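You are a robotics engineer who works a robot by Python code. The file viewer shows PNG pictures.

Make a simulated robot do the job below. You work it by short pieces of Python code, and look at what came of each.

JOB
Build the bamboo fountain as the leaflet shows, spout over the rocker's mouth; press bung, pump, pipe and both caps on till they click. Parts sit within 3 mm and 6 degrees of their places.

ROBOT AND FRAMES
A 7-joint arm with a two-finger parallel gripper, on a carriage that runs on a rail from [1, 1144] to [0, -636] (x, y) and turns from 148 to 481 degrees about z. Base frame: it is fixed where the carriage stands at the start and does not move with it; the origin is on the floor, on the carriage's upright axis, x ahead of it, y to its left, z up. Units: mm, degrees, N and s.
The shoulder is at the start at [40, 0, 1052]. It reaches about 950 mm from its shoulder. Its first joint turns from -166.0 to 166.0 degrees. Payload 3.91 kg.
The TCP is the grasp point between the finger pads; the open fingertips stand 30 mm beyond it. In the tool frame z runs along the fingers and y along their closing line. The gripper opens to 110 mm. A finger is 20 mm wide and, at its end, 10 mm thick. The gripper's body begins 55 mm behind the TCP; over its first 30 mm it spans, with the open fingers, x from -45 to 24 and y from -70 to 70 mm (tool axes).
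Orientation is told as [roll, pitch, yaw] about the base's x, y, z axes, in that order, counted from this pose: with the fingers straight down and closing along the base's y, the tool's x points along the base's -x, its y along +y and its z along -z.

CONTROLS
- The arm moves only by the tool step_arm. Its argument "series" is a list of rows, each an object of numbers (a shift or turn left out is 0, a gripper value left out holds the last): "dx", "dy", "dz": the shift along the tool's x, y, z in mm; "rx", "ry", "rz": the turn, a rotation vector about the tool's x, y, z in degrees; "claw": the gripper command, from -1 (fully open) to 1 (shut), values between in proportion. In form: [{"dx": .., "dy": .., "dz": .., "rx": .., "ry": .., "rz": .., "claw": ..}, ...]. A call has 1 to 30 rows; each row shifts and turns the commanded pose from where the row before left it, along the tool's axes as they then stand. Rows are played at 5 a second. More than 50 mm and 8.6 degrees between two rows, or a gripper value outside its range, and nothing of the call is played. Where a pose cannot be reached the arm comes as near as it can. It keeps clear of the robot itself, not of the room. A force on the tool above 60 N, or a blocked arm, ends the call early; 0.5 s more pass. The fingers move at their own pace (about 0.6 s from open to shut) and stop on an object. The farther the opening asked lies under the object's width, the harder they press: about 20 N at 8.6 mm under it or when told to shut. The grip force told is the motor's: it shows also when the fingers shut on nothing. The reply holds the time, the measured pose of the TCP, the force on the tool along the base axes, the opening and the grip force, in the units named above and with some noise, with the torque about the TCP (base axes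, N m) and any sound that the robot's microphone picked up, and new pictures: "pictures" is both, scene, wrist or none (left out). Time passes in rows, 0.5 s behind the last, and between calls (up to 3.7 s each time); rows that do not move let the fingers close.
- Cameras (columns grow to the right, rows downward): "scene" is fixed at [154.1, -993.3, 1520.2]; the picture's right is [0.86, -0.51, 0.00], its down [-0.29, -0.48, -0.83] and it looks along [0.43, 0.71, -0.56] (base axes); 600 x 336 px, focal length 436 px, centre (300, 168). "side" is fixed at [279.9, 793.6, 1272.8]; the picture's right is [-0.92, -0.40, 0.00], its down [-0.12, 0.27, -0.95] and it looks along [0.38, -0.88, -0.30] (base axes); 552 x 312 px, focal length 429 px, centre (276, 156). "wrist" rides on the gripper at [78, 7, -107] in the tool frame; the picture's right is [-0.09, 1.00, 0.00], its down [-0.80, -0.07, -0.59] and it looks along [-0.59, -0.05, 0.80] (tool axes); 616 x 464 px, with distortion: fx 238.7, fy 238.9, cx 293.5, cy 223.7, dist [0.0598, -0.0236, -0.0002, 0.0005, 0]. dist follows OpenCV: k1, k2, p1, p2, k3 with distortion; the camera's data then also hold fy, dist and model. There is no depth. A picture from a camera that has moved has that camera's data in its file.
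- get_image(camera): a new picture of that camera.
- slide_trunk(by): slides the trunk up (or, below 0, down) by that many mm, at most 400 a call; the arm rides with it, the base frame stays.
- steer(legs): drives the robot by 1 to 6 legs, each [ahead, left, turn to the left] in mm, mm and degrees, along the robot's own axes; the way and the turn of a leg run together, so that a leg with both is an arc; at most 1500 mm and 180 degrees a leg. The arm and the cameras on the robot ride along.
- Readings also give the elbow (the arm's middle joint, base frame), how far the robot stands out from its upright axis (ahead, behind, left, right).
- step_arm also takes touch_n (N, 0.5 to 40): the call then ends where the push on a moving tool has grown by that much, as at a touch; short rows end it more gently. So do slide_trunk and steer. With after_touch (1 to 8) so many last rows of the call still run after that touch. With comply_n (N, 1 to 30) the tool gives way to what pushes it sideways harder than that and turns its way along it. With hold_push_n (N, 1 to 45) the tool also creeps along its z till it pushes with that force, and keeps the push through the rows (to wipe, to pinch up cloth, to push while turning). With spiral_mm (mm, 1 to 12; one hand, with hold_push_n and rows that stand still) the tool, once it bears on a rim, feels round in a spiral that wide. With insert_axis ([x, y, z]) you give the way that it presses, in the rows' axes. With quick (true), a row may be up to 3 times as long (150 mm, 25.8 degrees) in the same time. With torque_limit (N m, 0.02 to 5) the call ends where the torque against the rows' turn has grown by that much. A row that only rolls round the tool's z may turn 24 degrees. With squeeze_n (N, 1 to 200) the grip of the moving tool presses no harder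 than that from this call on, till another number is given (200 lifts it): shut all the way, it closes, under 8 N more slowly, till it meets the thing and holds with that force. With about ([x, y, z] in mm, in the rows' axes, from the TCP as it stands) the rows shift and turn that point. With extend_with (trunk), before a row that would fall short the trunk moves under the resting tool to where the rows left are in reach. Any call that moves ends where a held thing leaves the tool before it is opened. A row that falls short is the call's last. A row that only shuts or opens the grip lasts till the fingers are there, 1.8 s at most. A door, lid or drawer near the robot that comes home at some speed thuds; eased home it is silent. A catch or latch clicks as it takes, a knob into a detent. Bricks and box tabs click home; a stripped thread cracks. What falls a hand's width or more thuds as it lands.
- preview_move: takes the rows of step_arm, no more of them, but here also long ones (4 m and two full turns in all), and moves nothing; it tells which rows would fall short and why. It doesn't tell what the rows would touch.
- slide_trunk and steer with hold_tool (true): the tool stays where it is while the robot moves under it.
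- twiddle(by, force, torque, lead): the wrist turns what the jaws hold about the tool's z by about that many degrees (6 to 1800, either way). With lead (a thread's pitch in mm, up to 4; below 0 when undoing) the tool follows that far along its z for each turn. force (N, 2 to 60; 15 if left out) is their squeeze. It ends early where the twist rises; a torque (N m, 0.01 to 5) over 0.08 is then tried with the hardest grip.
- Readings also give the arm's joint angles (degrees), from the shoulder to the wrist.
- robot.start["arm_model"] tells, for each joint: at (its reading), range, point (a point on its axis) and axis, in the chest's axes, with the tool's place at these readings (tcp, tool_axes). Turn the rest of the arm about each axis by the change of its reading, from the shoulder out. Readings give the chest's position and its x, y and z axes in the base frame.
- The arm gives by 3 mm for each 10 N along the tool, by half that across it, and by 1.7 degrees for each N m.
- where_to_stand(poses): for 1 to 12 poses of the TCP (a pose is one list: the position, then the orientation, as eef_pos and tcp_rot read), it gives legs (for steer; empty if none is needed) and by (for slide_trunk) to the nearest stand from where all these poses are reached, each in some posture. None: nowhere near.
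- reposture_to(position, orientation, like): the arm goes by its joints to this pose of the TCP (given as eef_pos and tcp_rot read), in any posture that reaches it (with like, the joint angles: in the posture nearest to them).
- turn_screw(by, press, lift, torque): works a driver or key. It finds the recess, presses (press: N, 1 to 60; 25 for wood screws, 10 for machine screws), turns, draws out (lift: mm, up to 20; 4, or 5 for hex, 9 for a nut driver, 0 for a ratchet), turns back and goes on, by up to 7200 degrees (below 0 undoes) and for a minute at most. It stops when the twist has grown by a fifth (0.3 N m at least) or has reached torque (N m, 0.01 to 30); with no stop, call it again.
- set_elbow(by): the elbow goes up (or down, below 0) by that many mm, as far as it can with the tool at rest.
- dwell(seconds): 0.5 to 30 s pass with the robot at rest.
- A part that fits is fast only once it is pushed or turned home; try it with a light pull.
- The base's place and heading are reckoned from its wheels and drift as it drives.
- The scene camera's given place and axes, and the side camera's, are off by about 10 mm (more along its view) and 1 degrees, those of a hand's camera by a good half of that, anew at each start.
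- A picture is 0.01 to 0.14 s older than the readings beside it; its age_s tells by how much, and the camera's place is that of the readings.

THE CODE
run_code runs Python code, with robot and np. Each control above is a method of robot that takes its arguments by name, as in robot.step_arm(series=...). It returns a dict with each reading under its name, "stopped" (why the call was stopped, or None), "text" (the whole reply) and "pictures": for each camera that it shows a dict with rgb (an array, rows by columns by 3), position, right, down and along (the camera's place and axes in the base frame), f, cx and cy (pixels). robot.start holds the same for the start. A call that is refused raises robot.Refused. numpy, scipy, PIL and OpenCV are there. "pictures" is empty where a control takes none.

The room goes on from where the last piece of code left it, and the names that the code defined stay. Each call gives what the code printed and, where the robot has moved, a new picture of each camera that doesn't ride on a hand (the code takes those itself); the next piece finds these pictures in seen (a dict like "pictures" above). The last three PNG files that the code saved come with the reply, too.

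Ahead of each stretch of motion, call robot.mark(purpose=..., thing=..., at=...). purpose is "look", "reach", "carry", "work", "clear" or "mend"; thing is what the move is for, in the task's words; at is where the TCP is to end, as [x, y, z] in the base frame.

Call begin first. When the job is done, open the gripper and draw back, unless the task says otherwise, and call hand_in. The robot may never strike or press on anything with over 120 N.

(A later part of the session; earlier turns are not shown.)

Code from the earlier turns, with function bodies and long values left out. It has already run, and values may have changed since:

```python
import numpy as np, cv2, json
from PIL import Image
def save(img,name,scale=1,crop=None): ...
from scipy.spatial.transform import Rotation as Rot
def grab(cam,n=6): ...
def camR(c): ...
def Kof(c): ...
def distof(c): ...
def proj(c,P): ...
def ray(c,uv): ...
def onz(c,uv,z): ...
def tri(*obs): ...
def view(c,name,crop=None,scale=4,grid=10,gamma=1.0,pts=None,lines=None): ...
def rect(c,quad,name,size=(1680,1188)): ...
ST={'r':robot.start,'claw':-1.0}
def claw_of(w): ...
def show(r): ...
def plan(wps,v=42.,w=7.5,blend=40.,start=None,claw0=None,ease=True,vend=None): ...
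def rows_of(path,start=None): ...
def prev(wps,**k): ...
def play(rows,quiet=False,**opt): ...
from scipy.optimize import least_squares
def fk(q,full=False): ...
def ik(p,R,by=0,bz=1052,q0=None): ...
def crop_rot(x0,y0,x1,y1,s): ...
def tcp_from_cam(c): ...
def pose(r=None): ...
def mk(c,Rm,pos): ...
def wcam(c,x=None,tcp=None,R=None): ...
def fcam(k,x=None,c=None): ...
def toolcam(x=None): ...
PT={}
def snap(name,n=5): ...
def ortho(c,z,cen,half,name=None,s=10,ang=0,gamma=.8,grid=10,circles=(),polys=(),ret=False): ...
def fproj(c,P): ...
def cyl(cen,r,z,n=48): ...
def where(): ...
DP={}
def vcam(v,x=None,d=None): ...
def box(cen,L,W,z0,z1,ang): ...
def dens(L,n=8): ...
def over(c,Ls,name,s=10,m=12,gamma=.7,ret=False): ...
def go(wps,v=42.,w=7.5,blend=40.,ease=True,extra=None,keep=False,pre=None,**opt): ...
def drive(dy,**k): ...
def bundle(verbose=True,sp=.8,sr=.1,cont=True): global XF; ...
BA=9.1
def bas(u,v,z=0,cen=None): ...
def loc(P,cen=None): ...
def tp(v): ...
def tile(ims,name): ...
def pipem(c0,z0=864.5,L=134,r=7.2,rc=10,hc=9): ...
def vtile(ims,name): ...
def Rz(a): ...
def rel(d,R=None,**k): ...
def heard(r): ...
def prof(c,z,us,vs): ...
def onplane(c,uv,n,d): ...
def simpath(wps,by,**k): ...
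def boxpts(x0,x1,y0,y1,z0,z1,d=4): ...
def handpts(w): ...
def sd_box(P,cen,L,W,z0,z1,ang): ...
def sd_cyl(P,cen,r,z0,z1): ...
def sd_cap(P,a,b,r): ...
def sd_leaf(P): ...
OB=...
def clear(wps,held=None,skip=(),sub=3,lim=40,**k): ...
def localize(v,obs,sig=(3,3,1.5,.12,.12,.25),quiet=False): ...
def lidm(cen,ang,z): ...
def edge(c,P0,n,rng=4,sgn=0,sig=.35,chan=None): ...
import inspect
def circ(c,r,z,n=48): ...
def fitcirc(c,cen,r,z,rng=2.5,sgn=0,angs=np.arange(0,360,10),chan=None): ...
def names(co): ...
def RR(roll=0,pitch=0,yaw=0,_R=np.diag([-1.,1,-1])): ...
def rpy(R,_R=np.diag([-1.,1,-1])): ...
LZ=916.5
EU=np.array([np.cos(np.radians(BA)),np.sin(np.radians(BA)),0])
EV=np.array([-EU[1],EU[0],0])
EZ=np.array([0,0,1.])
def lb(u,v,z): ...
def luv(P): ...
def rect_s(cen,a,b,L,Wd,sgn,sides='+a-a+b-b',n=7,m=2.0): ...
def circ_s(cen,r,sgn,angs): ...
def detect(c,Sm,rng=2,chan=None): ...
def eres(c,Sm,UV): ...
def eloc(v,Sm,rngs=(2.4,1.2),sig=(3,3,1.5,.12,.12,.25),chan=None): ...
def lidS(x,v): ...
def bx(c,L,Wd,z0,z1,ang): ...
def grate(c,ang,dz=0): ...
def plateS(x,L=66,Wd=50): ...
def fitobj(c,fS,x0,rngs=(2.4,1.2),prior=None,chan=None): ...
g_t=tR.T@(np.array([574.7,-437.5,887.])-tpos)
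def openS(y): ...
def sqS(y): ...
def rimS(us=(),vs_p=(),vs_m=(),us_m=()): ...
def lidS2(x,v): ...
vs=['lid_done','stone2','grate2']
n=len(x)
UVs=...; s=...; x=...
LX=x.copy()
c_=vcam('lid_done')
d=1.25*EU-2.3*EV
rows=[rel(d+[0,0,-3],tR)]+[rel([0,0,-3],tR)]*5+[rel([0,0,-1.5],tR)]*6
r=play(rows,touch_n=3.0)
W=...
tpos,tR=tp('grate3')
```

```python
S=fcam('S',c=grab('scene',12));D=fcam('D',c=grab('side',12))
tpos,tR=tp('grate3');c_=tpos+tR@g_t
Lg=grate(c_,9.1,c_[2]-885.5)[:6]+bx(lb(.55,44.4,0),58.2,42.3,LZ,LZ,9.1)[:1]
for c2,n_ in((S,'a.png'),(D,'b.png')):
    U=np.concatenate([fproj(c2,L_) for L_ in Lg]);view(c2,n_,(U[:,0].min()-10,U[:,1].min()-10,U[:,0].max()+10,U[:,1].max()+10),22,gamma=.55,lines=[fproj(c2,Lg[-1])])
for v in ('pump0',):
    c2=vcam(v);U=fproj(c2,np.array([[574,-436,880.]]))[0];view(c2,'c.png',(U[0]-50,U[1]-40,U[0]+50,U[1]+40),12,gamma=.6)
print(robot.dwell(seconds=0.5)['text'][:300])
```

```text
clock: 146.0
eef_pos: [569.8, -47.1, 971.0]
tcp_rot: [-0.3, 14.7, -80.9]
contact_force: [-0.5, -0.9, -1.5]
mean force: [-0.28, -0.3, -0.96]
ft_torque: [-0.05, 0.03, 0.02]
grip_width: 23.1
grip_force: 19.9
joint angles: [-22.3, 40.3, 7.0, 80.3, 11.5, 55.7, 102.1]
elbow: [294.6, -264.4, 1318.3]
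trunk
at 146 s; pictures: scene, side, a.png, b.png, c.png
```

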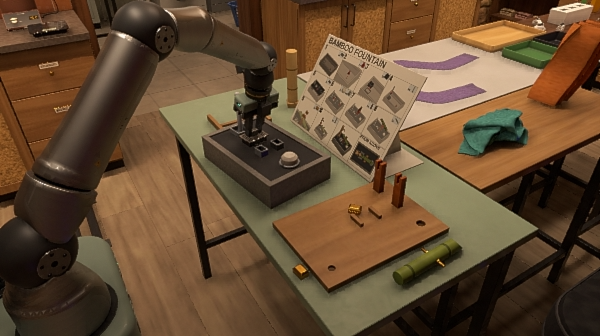

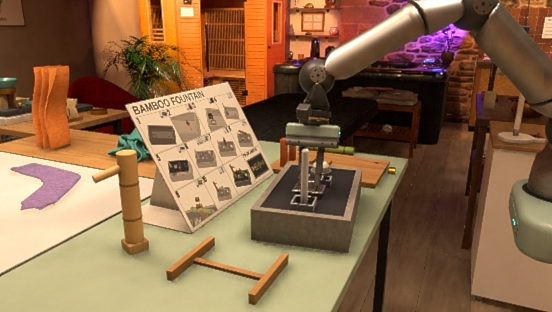

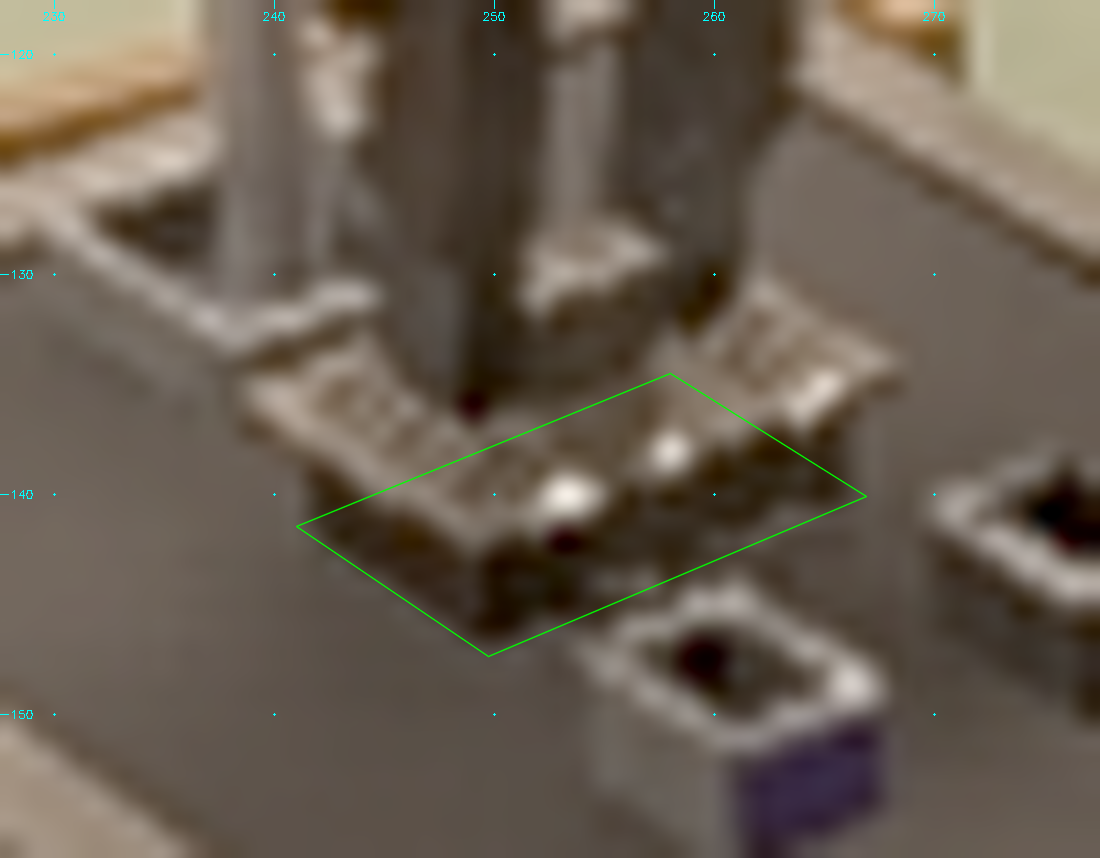

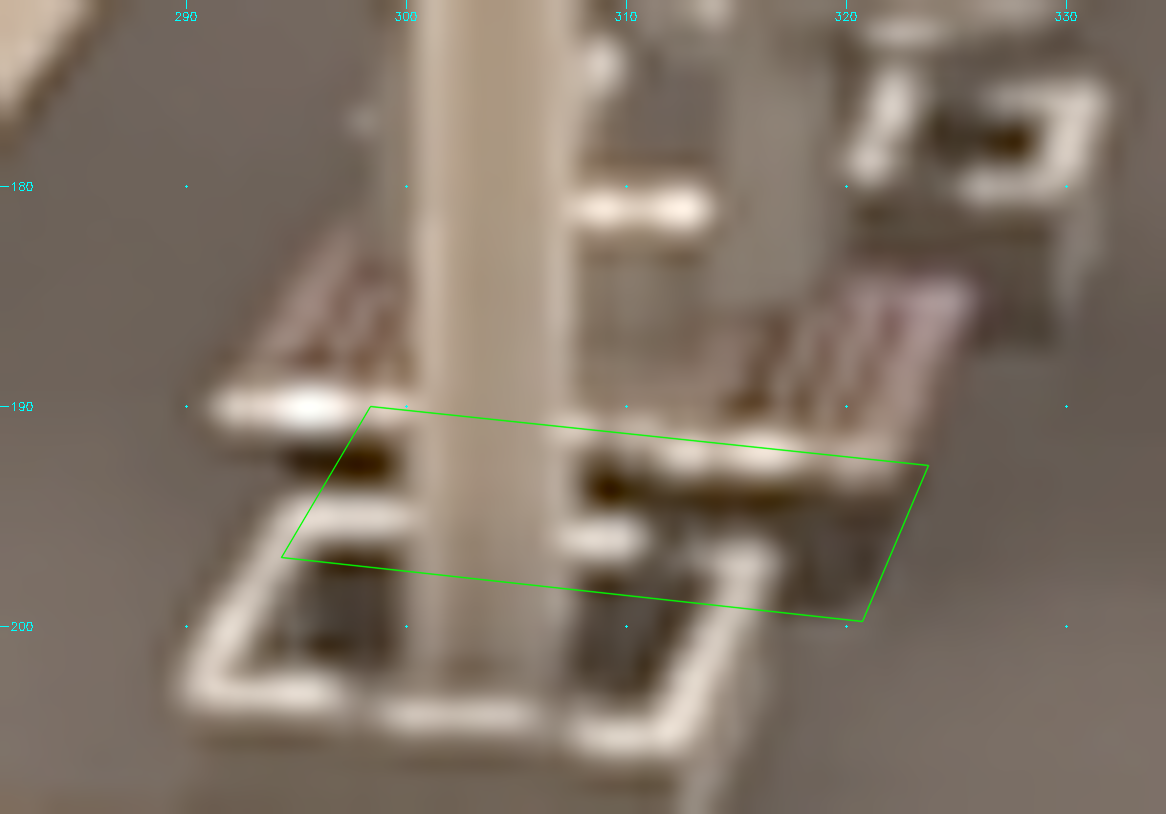

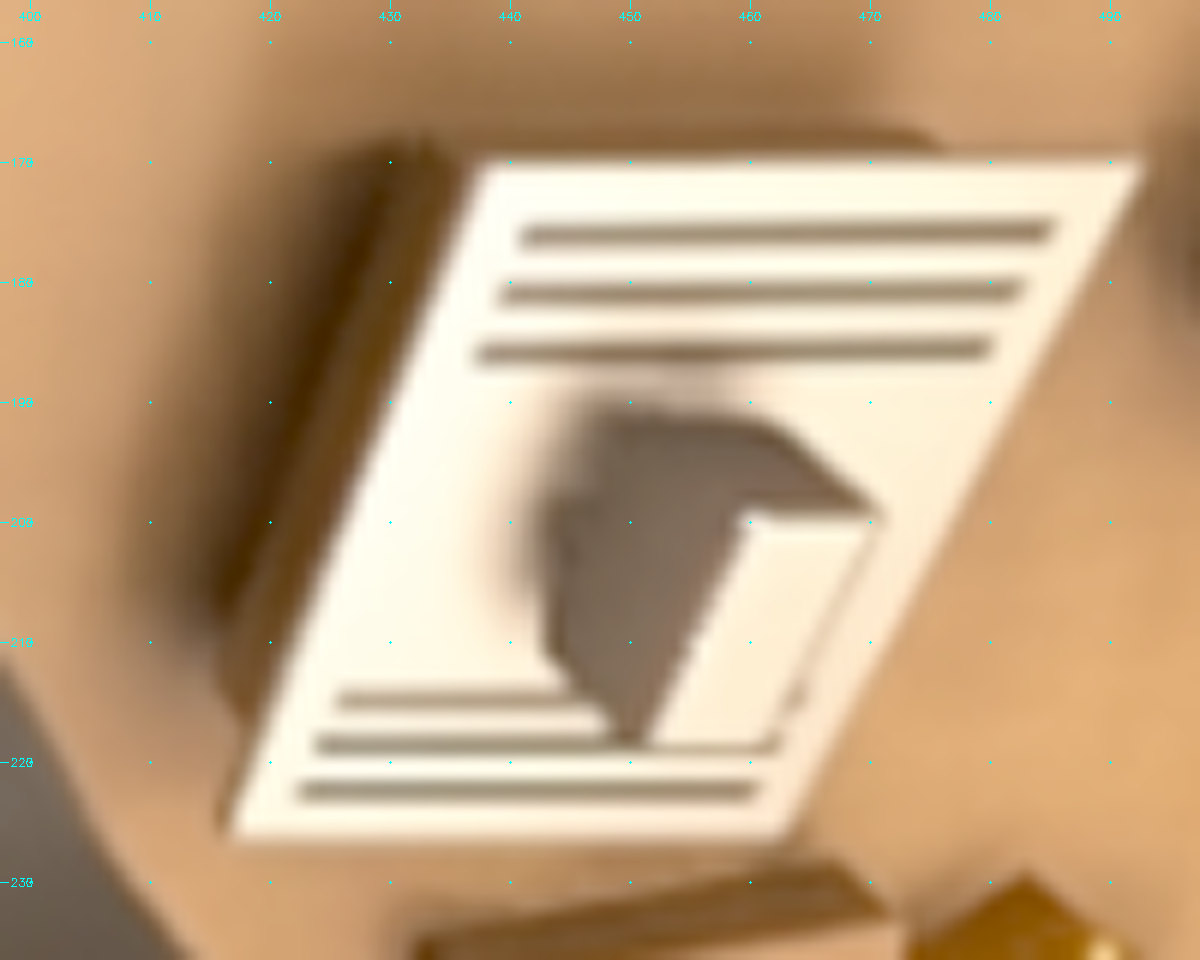

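```python
tpos,tR=tp('grate3')
d=-0.45*EU-0.25*EV
rows=[rel(d+[0,0,-1],tR)]+[rel([0,0,-1.5],tR)]*3+[rel([0,0,-2],tR)]*3+[rel([0,0,-1.2],tR)]*5
r=play(rows,touch_n=5.0)
print(heard(r))
def locQ(v): return eloc(v,rimS(np.r_[-80:-30:8,30:82:8],np.arange(-10,140,10),np.arange(-10,140,10))+sqS([.55,109.16,930.97,46.63,41.16]))
W=snap('grate4'); W=locQ('grate4')
tpos,tR=tp('grate4'); print(luv(tpos+tR@g_t))
view(W,'w.png',(130,0,470,290),4,grid=20)
```

```text
stopped: stopped in row 12: the force on the tool changed by as much as was asked; the commanded pose now lies on the row's line, as far along as the tool got | eef_pos=[569.2, -48.7, 956.2] tcp_rot=[-0.1, 14.8, -80.8] contact_force=[0.7, -0.6, 0.3] ft_torque=[-0.01, -0.01, -0.02] grip_width=23.1 grip_force=19.8 joint angles=[-22.3, 41.2, 7.0, 81.2, 11.7, 53.9, 101.6] robot x, y, heading=[-1.2, -372.7, -0.1]
   > joints allow a turn about the tool's z of: [90.0, -320.0]
   > stopped in row 12: the force on the tool changed by as much as was asked; the commanded pose now lies on the row's line, as far along as the tool got
[]
grate4 offset [-0.92 -0.7  -1.01 -0.1  -0.08 -0.03] sd [0.08 0.05 0.08 0.07 0.06 0.03] n 91 rms px 0.12
[  0.55  44.33 918.94]
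at 149 s; pictures: scene, side, w.png
```

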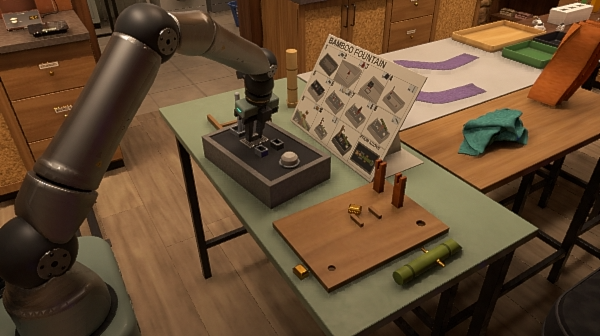

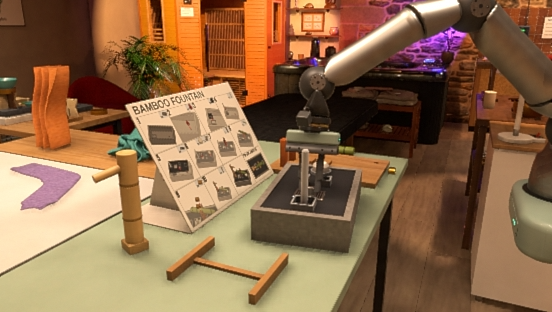

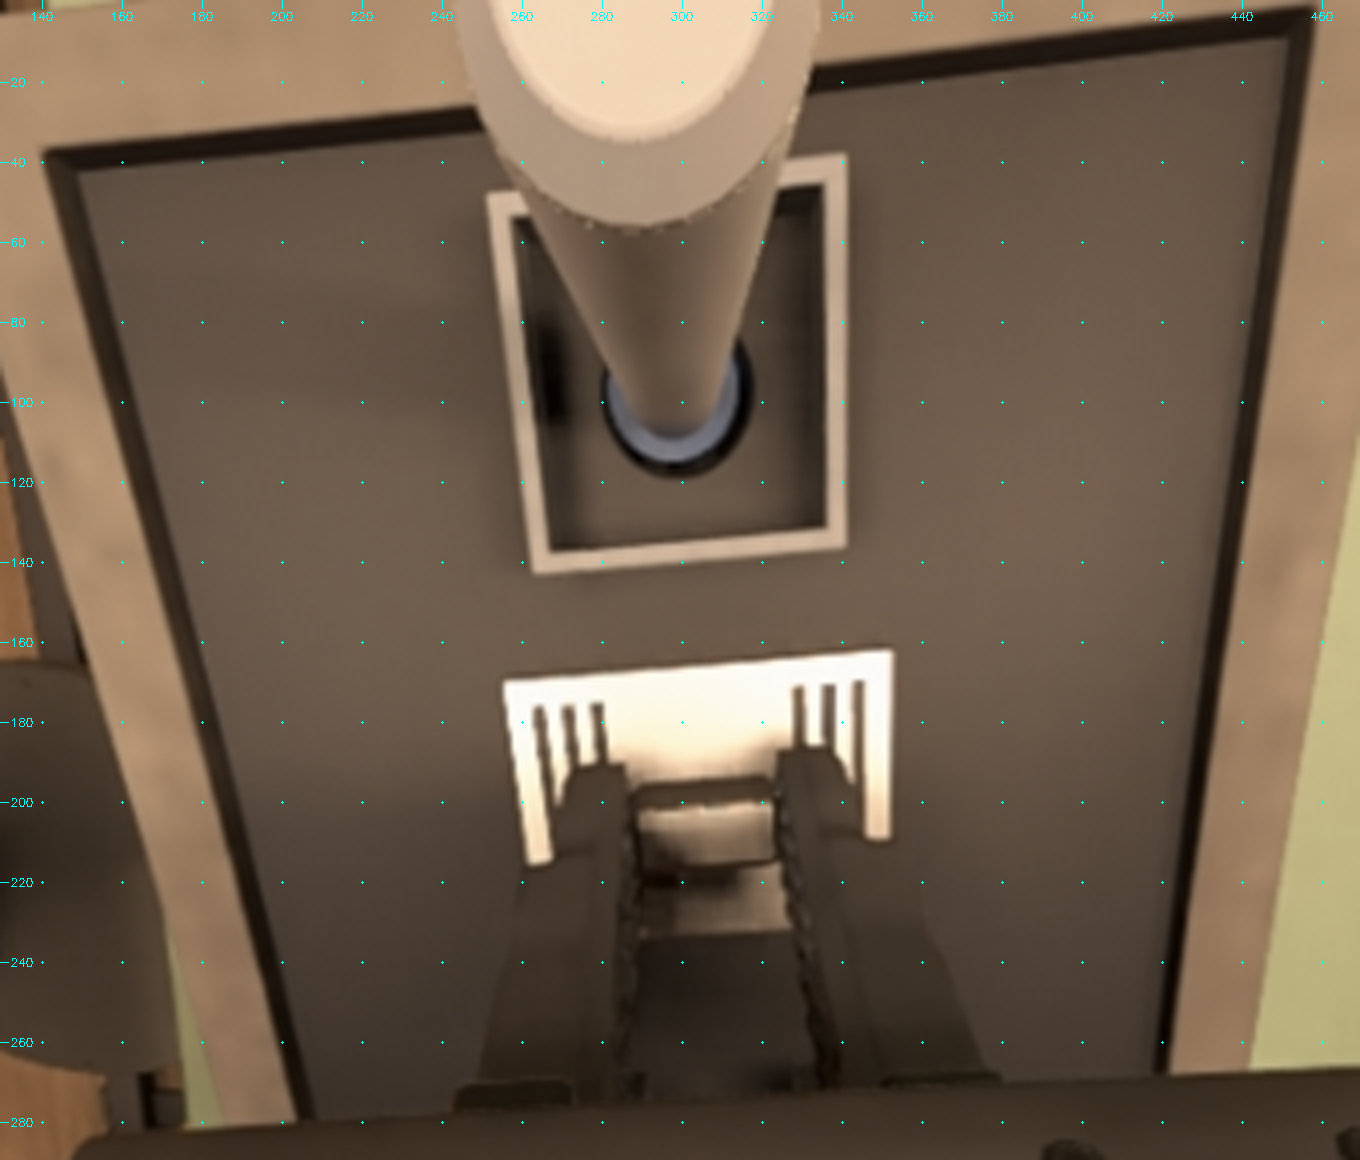

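```python
OB['grate']=lambda P:np.minimum(sd_box(P,lb(.55,44.4,0),66,50,LZ,919,BA),sd_box(P,lb(.55,44.4,0),24,10,LZ,936,BA))
tpos,tR=pose()
Rp=RR(0,-18,0)
P1=np.array([760.6,-350.7,0]);P2=np.array([760.6,-421,0])
G1=P1+[0,0,935]-Rp[:,2]*12; print(G1)
H1=G1-Rp[:,2]*50
wps=[(tpos+[0,0,55],tR,claw_of(42)),(np.array([640,-200,1030.]),RR(0,-2,-42),claw_of(44)),(H1,Rp,claw_of(44))]
clear(wps,claw0=claw_of(40),blend=45)
print(simpath(wps+[(G1,Rp),(G1+[0,0,90],Rp)],-372).round()[::3])
robot.mark(purpose='clear',thing='grate',at=(tpos+[0,0,55]).tolist())
r=play([dict(claw=claw_of(40))],quiet=True);print(heard(r))
robot.mark(purpose='reach',thing='first post',at=G1.tolist())
r=go(wps,blend=45,v=44)
print(heard(r))
W=snap('post0'); view(W,'w.png',None,2,grid=50)
print(tp('post0')[0],rpy(tp('post0')[1]))
```

```text
[ 756.89 -350.7   946.41]
15 rows; clearances: [(('fing', 'grate'), (6.9, 1)), (('fing', 'lid'), (12.4, 1)), (('fing', 'post1'), (18.1, 15)), (('fing', 'sq'), (28.9, 1)), (('fing', 'post2'), (30.0, 15)), (('cam', 'pipe'), (35.5, 1))]
[[-22.  40.   7.  80.  12.  56. 102.   0.]
 [-19.  39.   7.  75.   6.  65.  90.   0.]
 [-14.  39.   7.  72.  -4.  69.  69.   0.]
 [ -7.  40.   8.  71. -10.  63.  46.   0.]
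 [  2.  43.  12.  70. -14.  53.  21.   0.]
 [  6.  48.  15.  64. -15.  52.  10.   0.]]
[]
stopped: None | eef_pos=[738.9, -351.3, 995.0] tcp_rot=[0.0, -18.3, -0.4] contact_force=[0.0, 0.5, -0.4] ft_torque=[0.01, 0.03, 0.01] grip_width=44.5 grip_force=0.0 joint angles=[5.6, 44.4, 13.1, 69.9, -13.5, 48.8, 10.1] robot x, y, heading=[-1.2, -372.7, -0.1]
   > joints allow a turn about the tool's z of: [190.0, -200.0]
[]
[ 739.38 -351.78  993.83] [ -0.26 -18.15  -0.32]
at 153 s; pictures: scene, side, w.png
```

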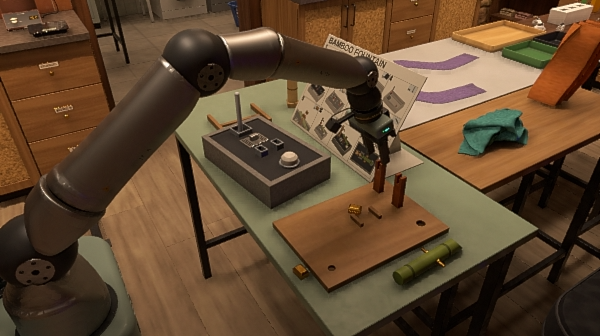

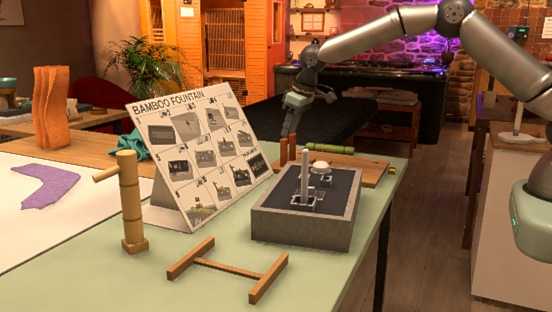

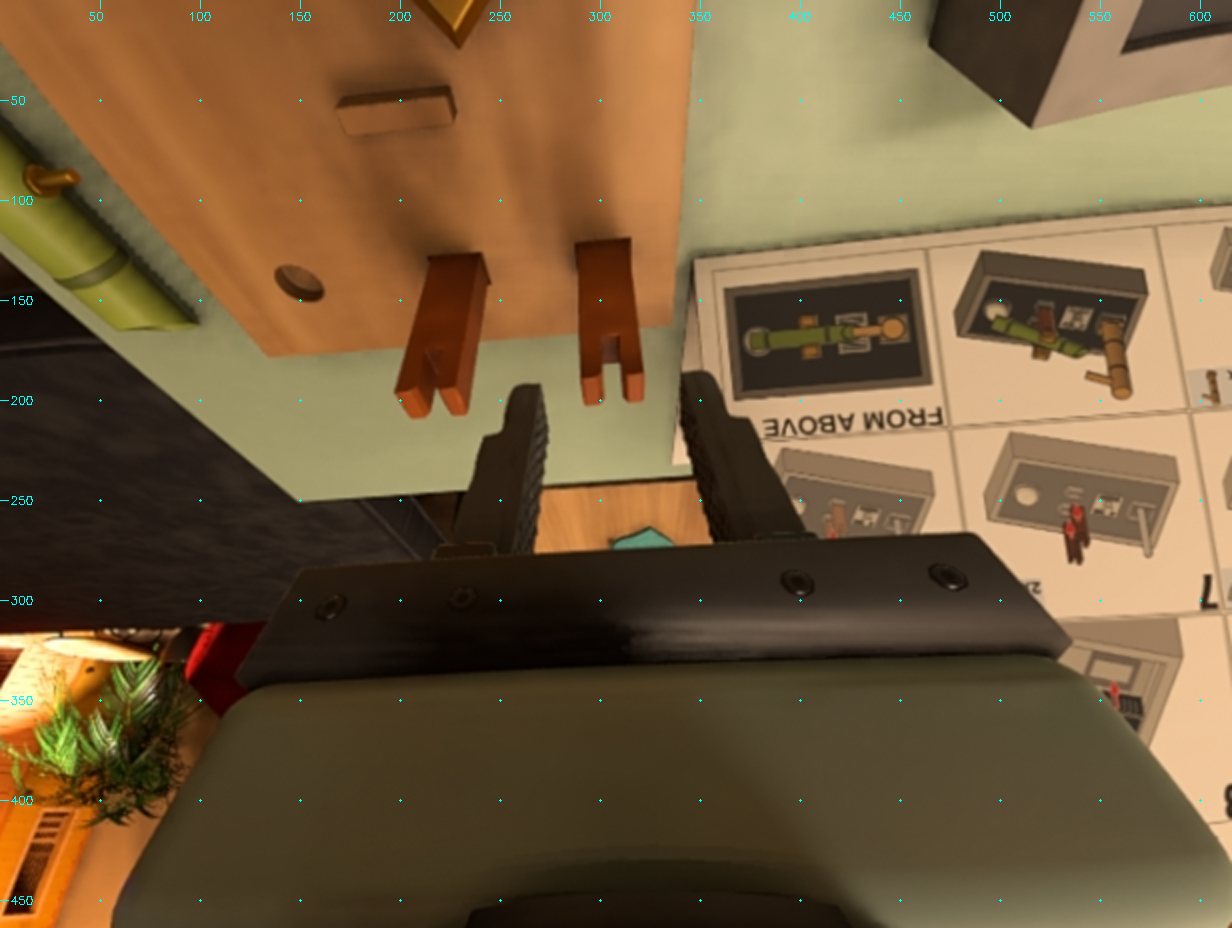

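```python
W=vcam('post0')
ks=[k for k in PT if k.startswith(('pk','p2_','p1_','brd_pm','bas_t_pm','bas_b_pm','rim_in_pm','pin'))];U=fproj(W,np.array([PT[k] for k in ks]));print(dict(zip(ks,U.round(1).tolist())))
def post(c,ang,z0=855,z1=950): return bx(c,16,24,z0,z1,ang)
view(W,'a.png',(190,110,340,215),9,lines=[fproj(W,L_) for L_ in post(P1,0,864.8)+post(P2,0,864.8)],pts=U)
view(W,'b.png',(190,110,340,215),9)
im=cv2.rotate(W['rgb'][100:290,340:616],cv2.ROTATE_180);Image.fromarray(cv2.resize(im,None,fx=5,fy=5,interpolation=cv2.INTER_CUBIC)).save('c.png')
```

```text
{'bas_t_pm': [515.6, 65.3], 'brd_pm': [134.6, 178.9], 'bas_b_pm': [464.5, 23.2], 'pk2_mm': [214.4, 128.7], 'pk2_mp': [241.6, 126.2], 'pk2_pm': [220.6, 144.9], 'pk1_mm': [288.2, 122.1], 'pk1_mp': [316.3, 119.0], 'pk1_pm': [290.0, 138.9], 'p2_mm': [197.6, 197.0], 'p2_mp': [228.0, 194.1], 'p2_pm': [205.9, 210.1], 'p2_pp': [234.8, 208.5], 'p1_pm': [292.7, 203.6], 'p2_slot_m': [212.9, 175.8], 'p2_slot_p': [222.0, 174.8], 'pin_p': [36.8, 88.8], 'pin_m': [-26.0, 100.6], 'rim_in_pm': [561.9, 26.0]}
at 153 s; pictures: a.png, b.png, c.png
```

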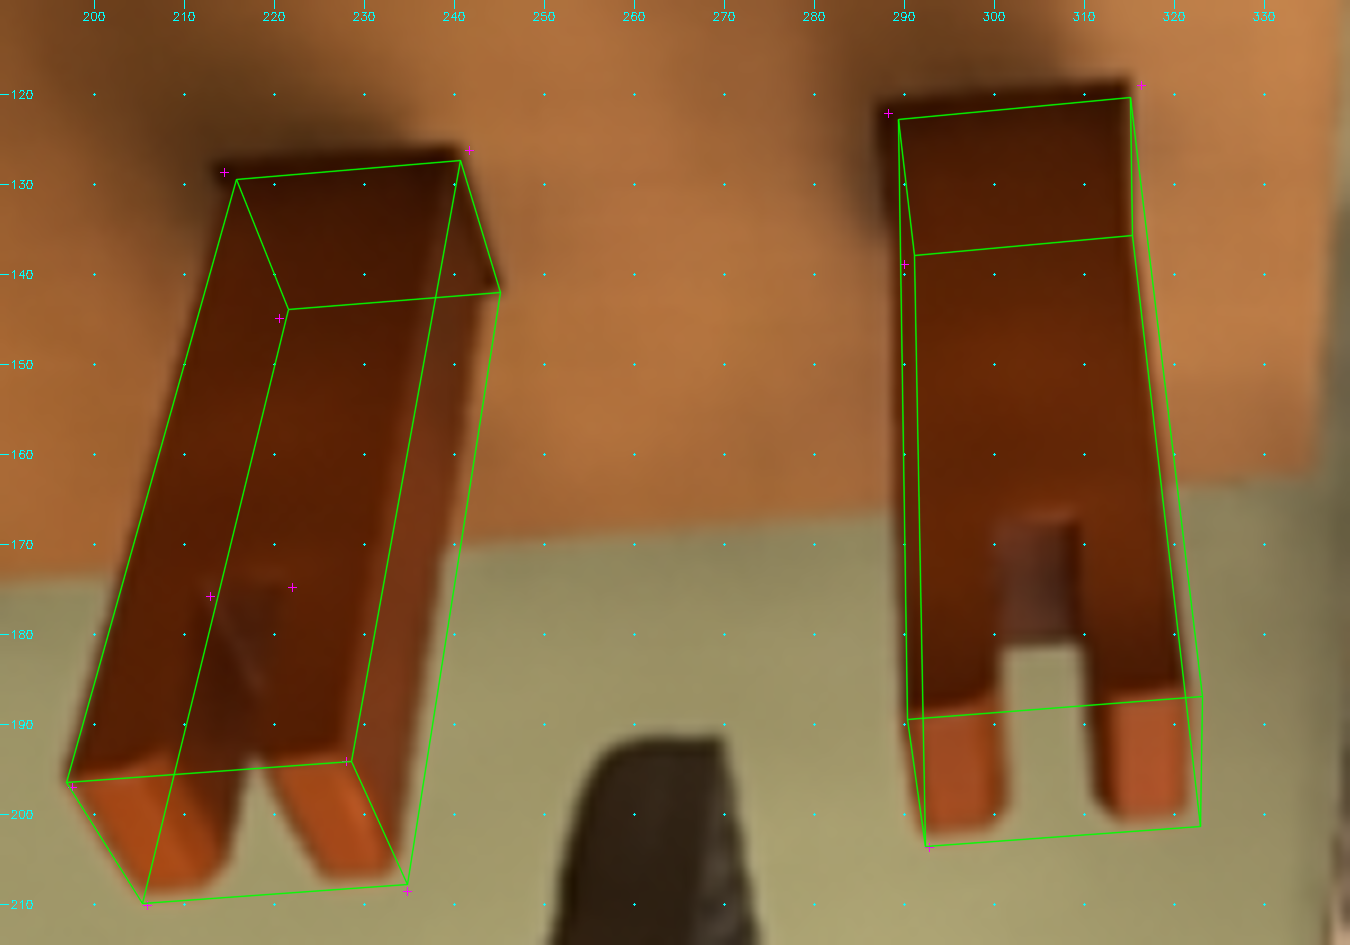

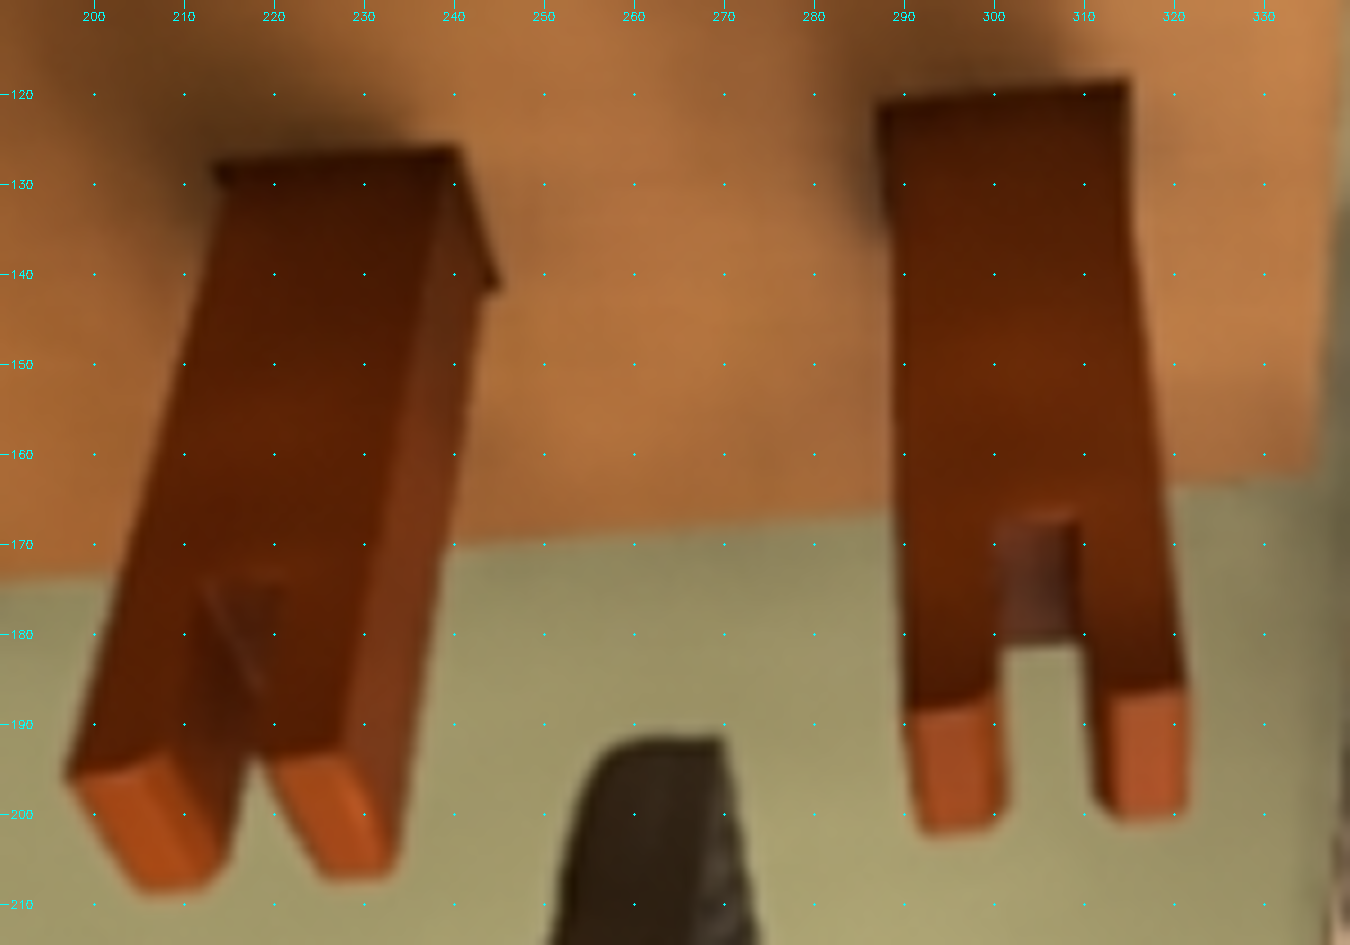

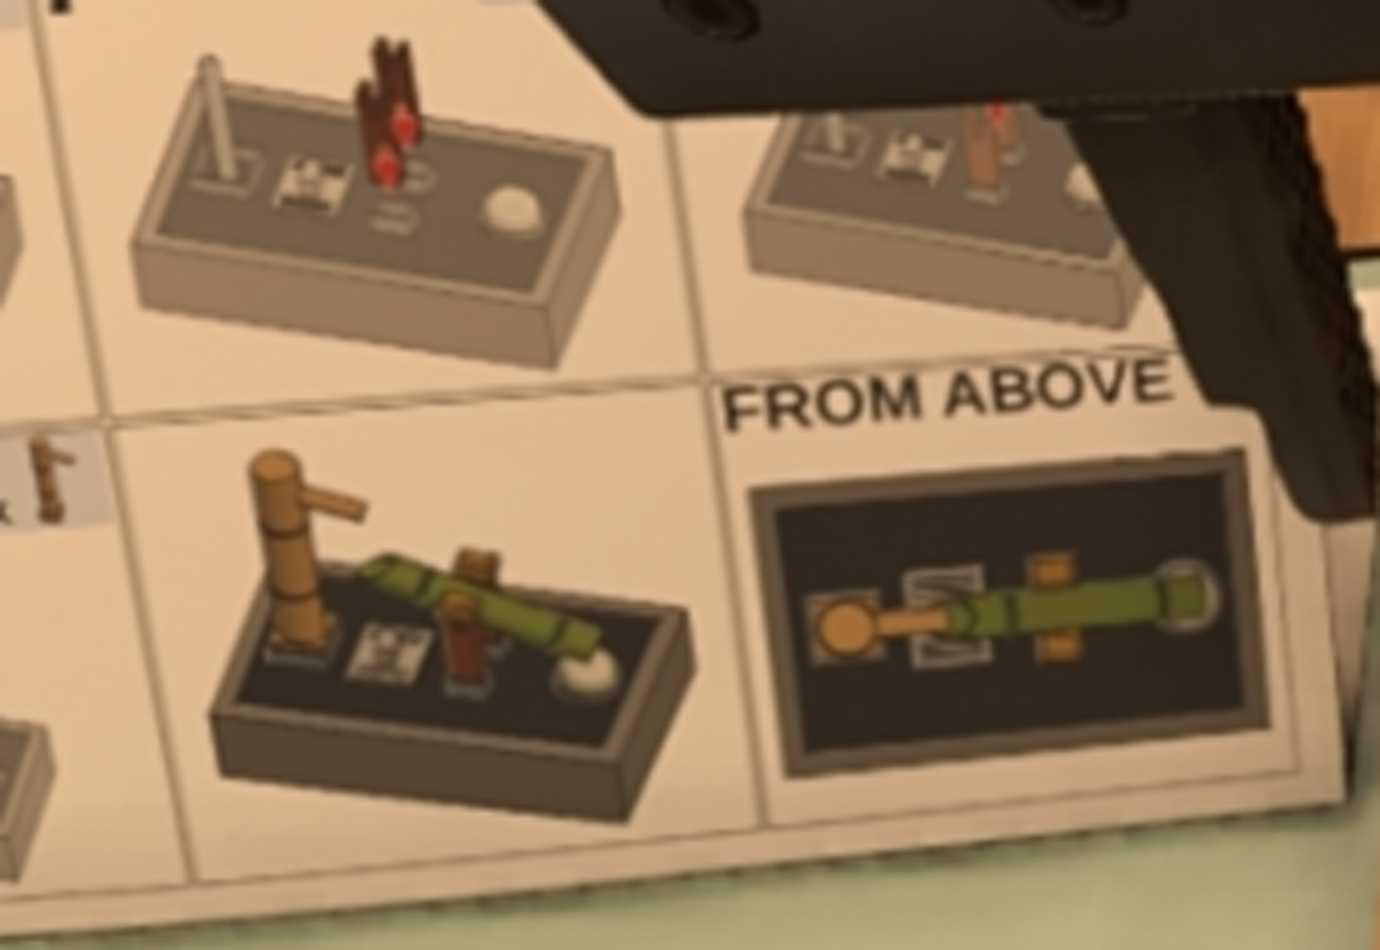

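```python
W=localize('post0',[('pk2_mm',(213.2,127.6)),('pk2_mp',(240.6,125.5)),('pk1_mm',(287.0,120.9)),('pk1_mp',(315.1,118.1)),('brd_pm',(134.0,178.3)),('bas_t_pm',(515.6,63.8)),('bas_b_pm',(464.4,23.0))])
def postS(y,zs=(875,945),far=True):
    # y: x,y,yaw,ztop,Lx,Wy ; silhouette of the near face and the top edges
    a=np.radians(y[2]);e1=np.array([np.cos(a),np.sin(a),0]);e2=np.array([-e1[1],e1[0],0]);c=np.array([y[0],y[1],0.]);Sm=[]
    for s in (1,-1):
        Sm+=[(c-e1*y[4]/2+s*e2*y[5]/2+EZ*z,s*e2,1,EZ) for z in np.linspace(*zs,10)]
        Sm+=[(c-e1*y[4]/2+s*e2*t+EZ*y[3],-e1,-1) for t in (7,8.5,10)]
        if far: Sm+=[(c+e1*y[4]/2+s*e2*t+EZ*y[3],e1,1) for t in (7,8.5,10)]
    return Sm
xp=fitobj(W,postS,[760.6,-350.7,0,950,16,24],rngs=(1.8,1),prior=lambda y:[(y[3]-950)/.1,y[2]/2])
ST['cmd']=tp('post0')
G1=np.r_[xp[:2],935]-Rp[:,2]*12
r=go([(G1,Rp,claw_of(42))],keep=True,v=22,extra=[dict(claw=1.0)])
print(heard(r))
W=snap('post1'); view(W,'w.png',(220,60,400,260),6,grid=10)
print(tp('post1')[0],rpy(tp('post1')[1]))
```

```text
post0 offset [ 0.95  0.86 -0.09 -0.08  0.03  0.05] sd [0.26 0.35 0.26 0.11 0.11 0.09] res [ 0.1  0.2  0.1 -0.2  0.4  0.4  0.5  0.2 -0.5 -0.1 -0.2  0.2 -0.2 -1. ]
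fit [ 760.38 -350.92    0.11  950.     15.44   23.77] sd [0.15 0.1  0.62 0.1  0.2  0.14] rms 0.24 n 32
stopped: None | eef_pos=[757.0, -351.7, 947.9] tcp_rot=[0.2, -17.8, 0.1] contact_force=[0.7, -0.2, 1.1] ft_torque=[-0.01, -0.01, -0.01] grip_width=23.8 grip_force=20.2 joint angles=[5.2, 50.3, 12.7, 66.5, -13.8, 46.7, 9.3] robot x, y, heading=[-1.2, -372.7, -0.1]
   > joints allow a turn about the tool's z of: [190.0, -200.0]
[]
[ 756.51 -351.97  947.95] [  0.03 -17.75   0.2 ]
at 155 s; pictures: scene, side, w.png
```

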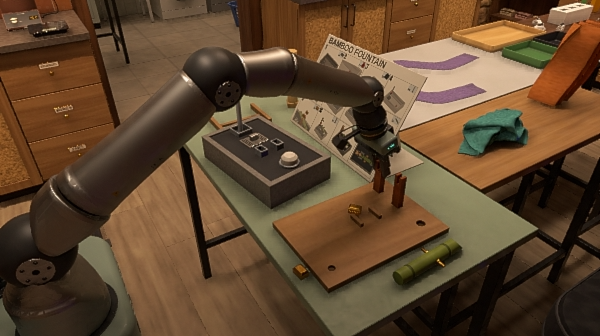

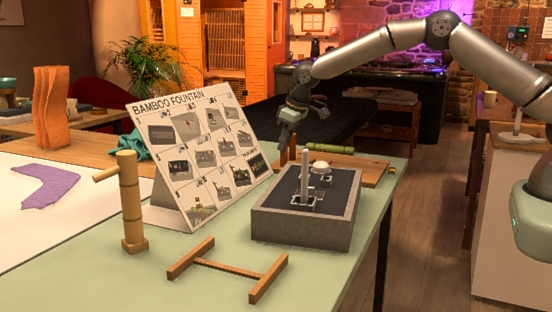

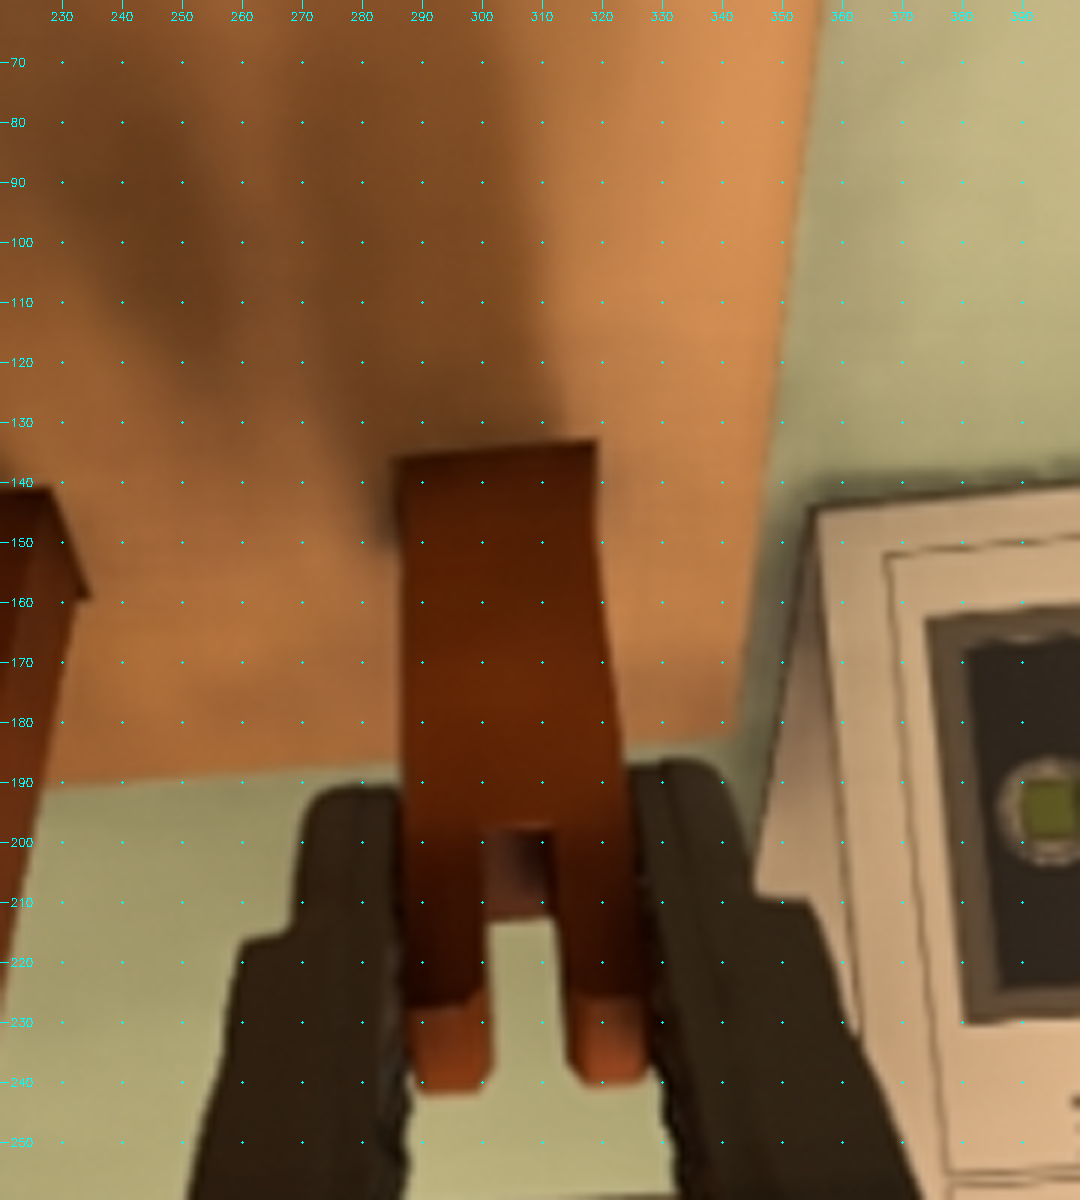

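```python
W=localize('post1',[('pk2_mp',(228.2,140.6)),('pk1_mm',(285.0,135.7)),('pk1_mp',(319.2,132.9)),(np.array([769.6,-407.8,864.8]),(234.7,159.4)),(np.array([805.2,-316.7,864.8]),(342.2,182.8))])
def postS2(y,zs=(872,905)):
    Sm=[s for s in postS(y,zs)];return Sm
xq=fitobj(W,postS2,[760.4,-350.9,0,950,15.5,23.8],rngs=(1.5,1),prior=lambda y:[(y[3]-950)/.5,y[2]/2,(y[0]-760.4)/.5])
tpos,tR=tp('post1');print(tpos)
PZ0=855.0
p_t=tR.T@(np.r_[xq[:2],PZ0]-tpos); pR_t=tR.T@Rz(rpy(tR)[2]);print(p_t)
SK=[lb(.55+25.9,-25.9,0),lb(.55-25.9,-25.9,0)]
Rq=Rz(BA)@pR_t.T
Q1=SK[0]+[0,0,LZ]-Rq@p_t;print(Q1,rpy(Rq))
hov=Q1+[0,0,18.9+7]
OB.pop('post1')
heldp=p_t+boxpts(-8,8,-12,12,0,95,6)@pR_t.T
wps=[(tpos+[0,0,50],tR),(tpos+[-25,40,105],RR(0,-17.8,2)),(hov+[8,-12,26],Rq),(hov,Rq)]
clear(wps,held=heldp,skip=('board','table'),blend=25)
print(simpath(wps,-372).round()[::3])
robot.mark(purpose='carry',thing='first post',at=Q1.tolist())
r=go(wps,v=42,blend=25)
print(heard(r))
W=snap('post2'); view(W,'w.png',(130,0,470,290),4,grid=20)
print(tp('post2')[0],rpy(tp('post2')[1]))
```

```text
post1 offset [ 0.95  0.56 -1.17 -0.03  0.02 -0.08] sd [0.51 0.26 0.67 0.12 0.12 0.18] res [-0.2 -0.1  0.2  0.4  0.4 -0.2  0.1  0.1 -0.7 -0.3]
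fit [ 760.33 -351.47   -1.15  949.89   15.23   23.77] sd [0.43 0.09 0.62 0.29 0.2  0.15] rms 0.27 n 32
[ 757.46 -351.41  946.78]
[25.21 -0.06 88.3 ]
[ 601.63 -108.85 1008.28] [ -0.   -17.73   9.1 ]
11 rows; clearances: [(('held', 'socks'), (7.7, 11)), (('held', 'lid'), (25.9, 11)), (('fing', 'post2'), (30.3, 1)), (('held', 'stone'), (33.5, 9)), (('held', 'leaflet'), (35.1, 1))]
[[  5.  49.  13.  65. -14.  49.   9.   0.]
 [  2.  40.  14.  68. -13.  55.  11.   0.]
 [ -7.  33.  15.  80. -15.  51.  20.   0.]
 [-15.  30.  15.  86. -18.  48.  29.   0.]]
stopped: None | eef_pos=[601.4, -109.3, 1033.7] tcp_rot=[0.2, -18.0, 8.8] contact_force=[-0.6, 0.2, -0.5] ft_torque=[0.02, 0.02, 0.0] grip_width=23.8 grip_force=20.1 joint angles=[-16.0, 30.6, 15.4, 87.8, -18.6, 46.6, 30.2] robot x, y, heading=[-1.2, -372.7, -0.1]
   > joints allow a turn about the tool's z of: [190.0, -230.0]
[]
[ 600.53 -108.39 1032.98] [  0.27 -17.94   8.84]
at 157 s; pictures: scene, side, w.png
```

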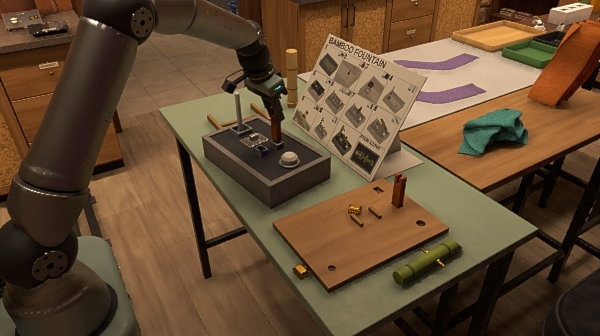

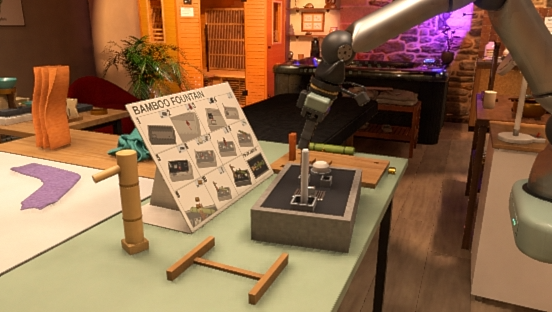

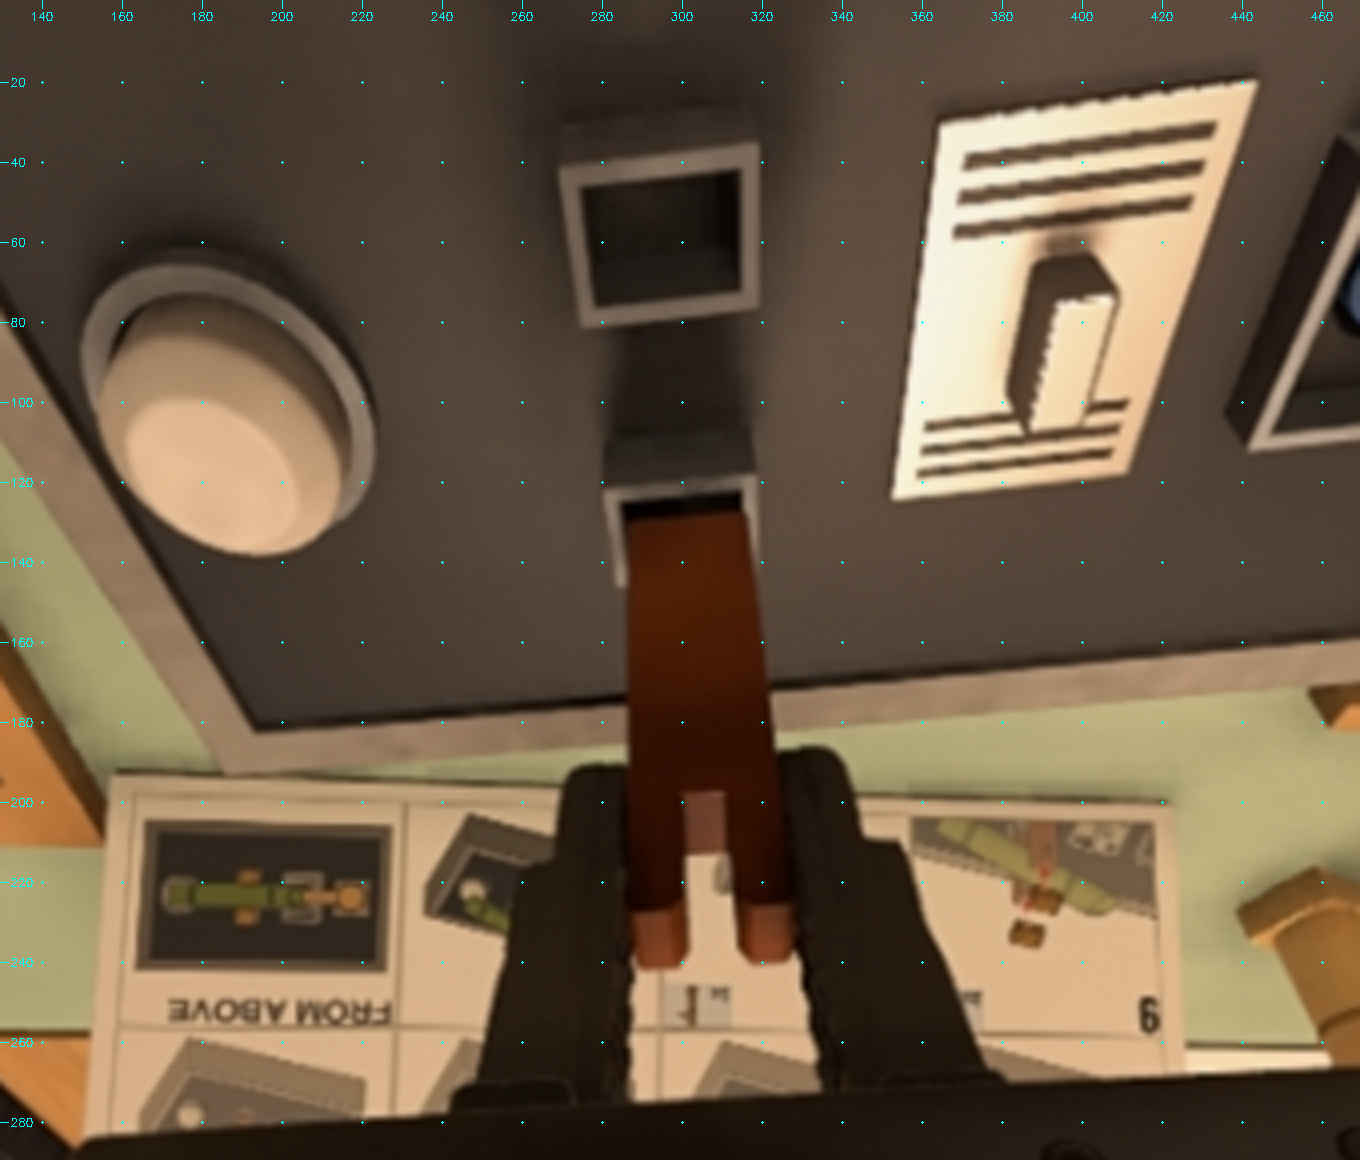

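```python
SK=[lb(.55+25.87,-26.3,935.41),lb(.55-25.87,-26.3,935.41)]
def sockS(k,full=True):
    c=SK[k]
    if full: return rect_s(c,EU,EV,22.56,30.4,-1)+rect_s(c,EU,EV,16.82,24.74,1)
    return rect_s(c,EU,EV,22.56,30.4,-1,'-a')+rect_s(c,EU,EV,16.82,24.74,1,'-a')+[(c+s*EV*15.2+EU*t,s*EV,-1) for s in (1,-1) for t in (-9,-6,-3,0,3)]
W=eloc('post2',sockS(1)+sockS(0,False)+rimS((),np.r_[-135:-60:10,10:100:10],(),np.arange(20,80,8))+circ_s(lb(.52,-110.83,924.51),25.98,-1,np.arange(100,250,15)))
tpos,tR=tp('post2')
print('foot',luv(tpos+tR@p_t),'sock',luv(SK[0]),Rot.from_matrix(Rz(-BA)@tR@pR_t).as_euler('xyz',degrees=True))
def heldlines(t,Rt,L=15.5,Wd=23.8,h=95): return [tpos+(t+l@Rt.T)@tR.T for l in bx((0,0),L,Wd,0,h,0)]
view(W,'a.png',(265,100,340,160),16,lines=[fproj(W,l) for l in heldlines(p_t,pR_t)+bx(SK[0],16.82,24.74,935.41,935.41,BA)[:1]],gamma=.6)
view(W,'b.png',(265,100,340,160),16,gamma=.6)
c_=vcam('post2');S=fcam('S',c=grab('scene',10))
over(S,bx([760.6,-350.7],18,26,854.8,864.8,0),'c.png',s=24,m=6)
```

```text
post2 offset [ 0.76 -1.11 -0.66  0.19 -0.15  0.1 ] sd [0.12 0.13 0.19 0.07 0.1  0.05] n 115 rms px 0.15
foot [ 26.62 -25.81 940.56] sock [ 26.42 -26.3  935.41] [ 0.43 -0.38 -0.08]
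at 157 s; pictures: a.png, b.png, c.png
```

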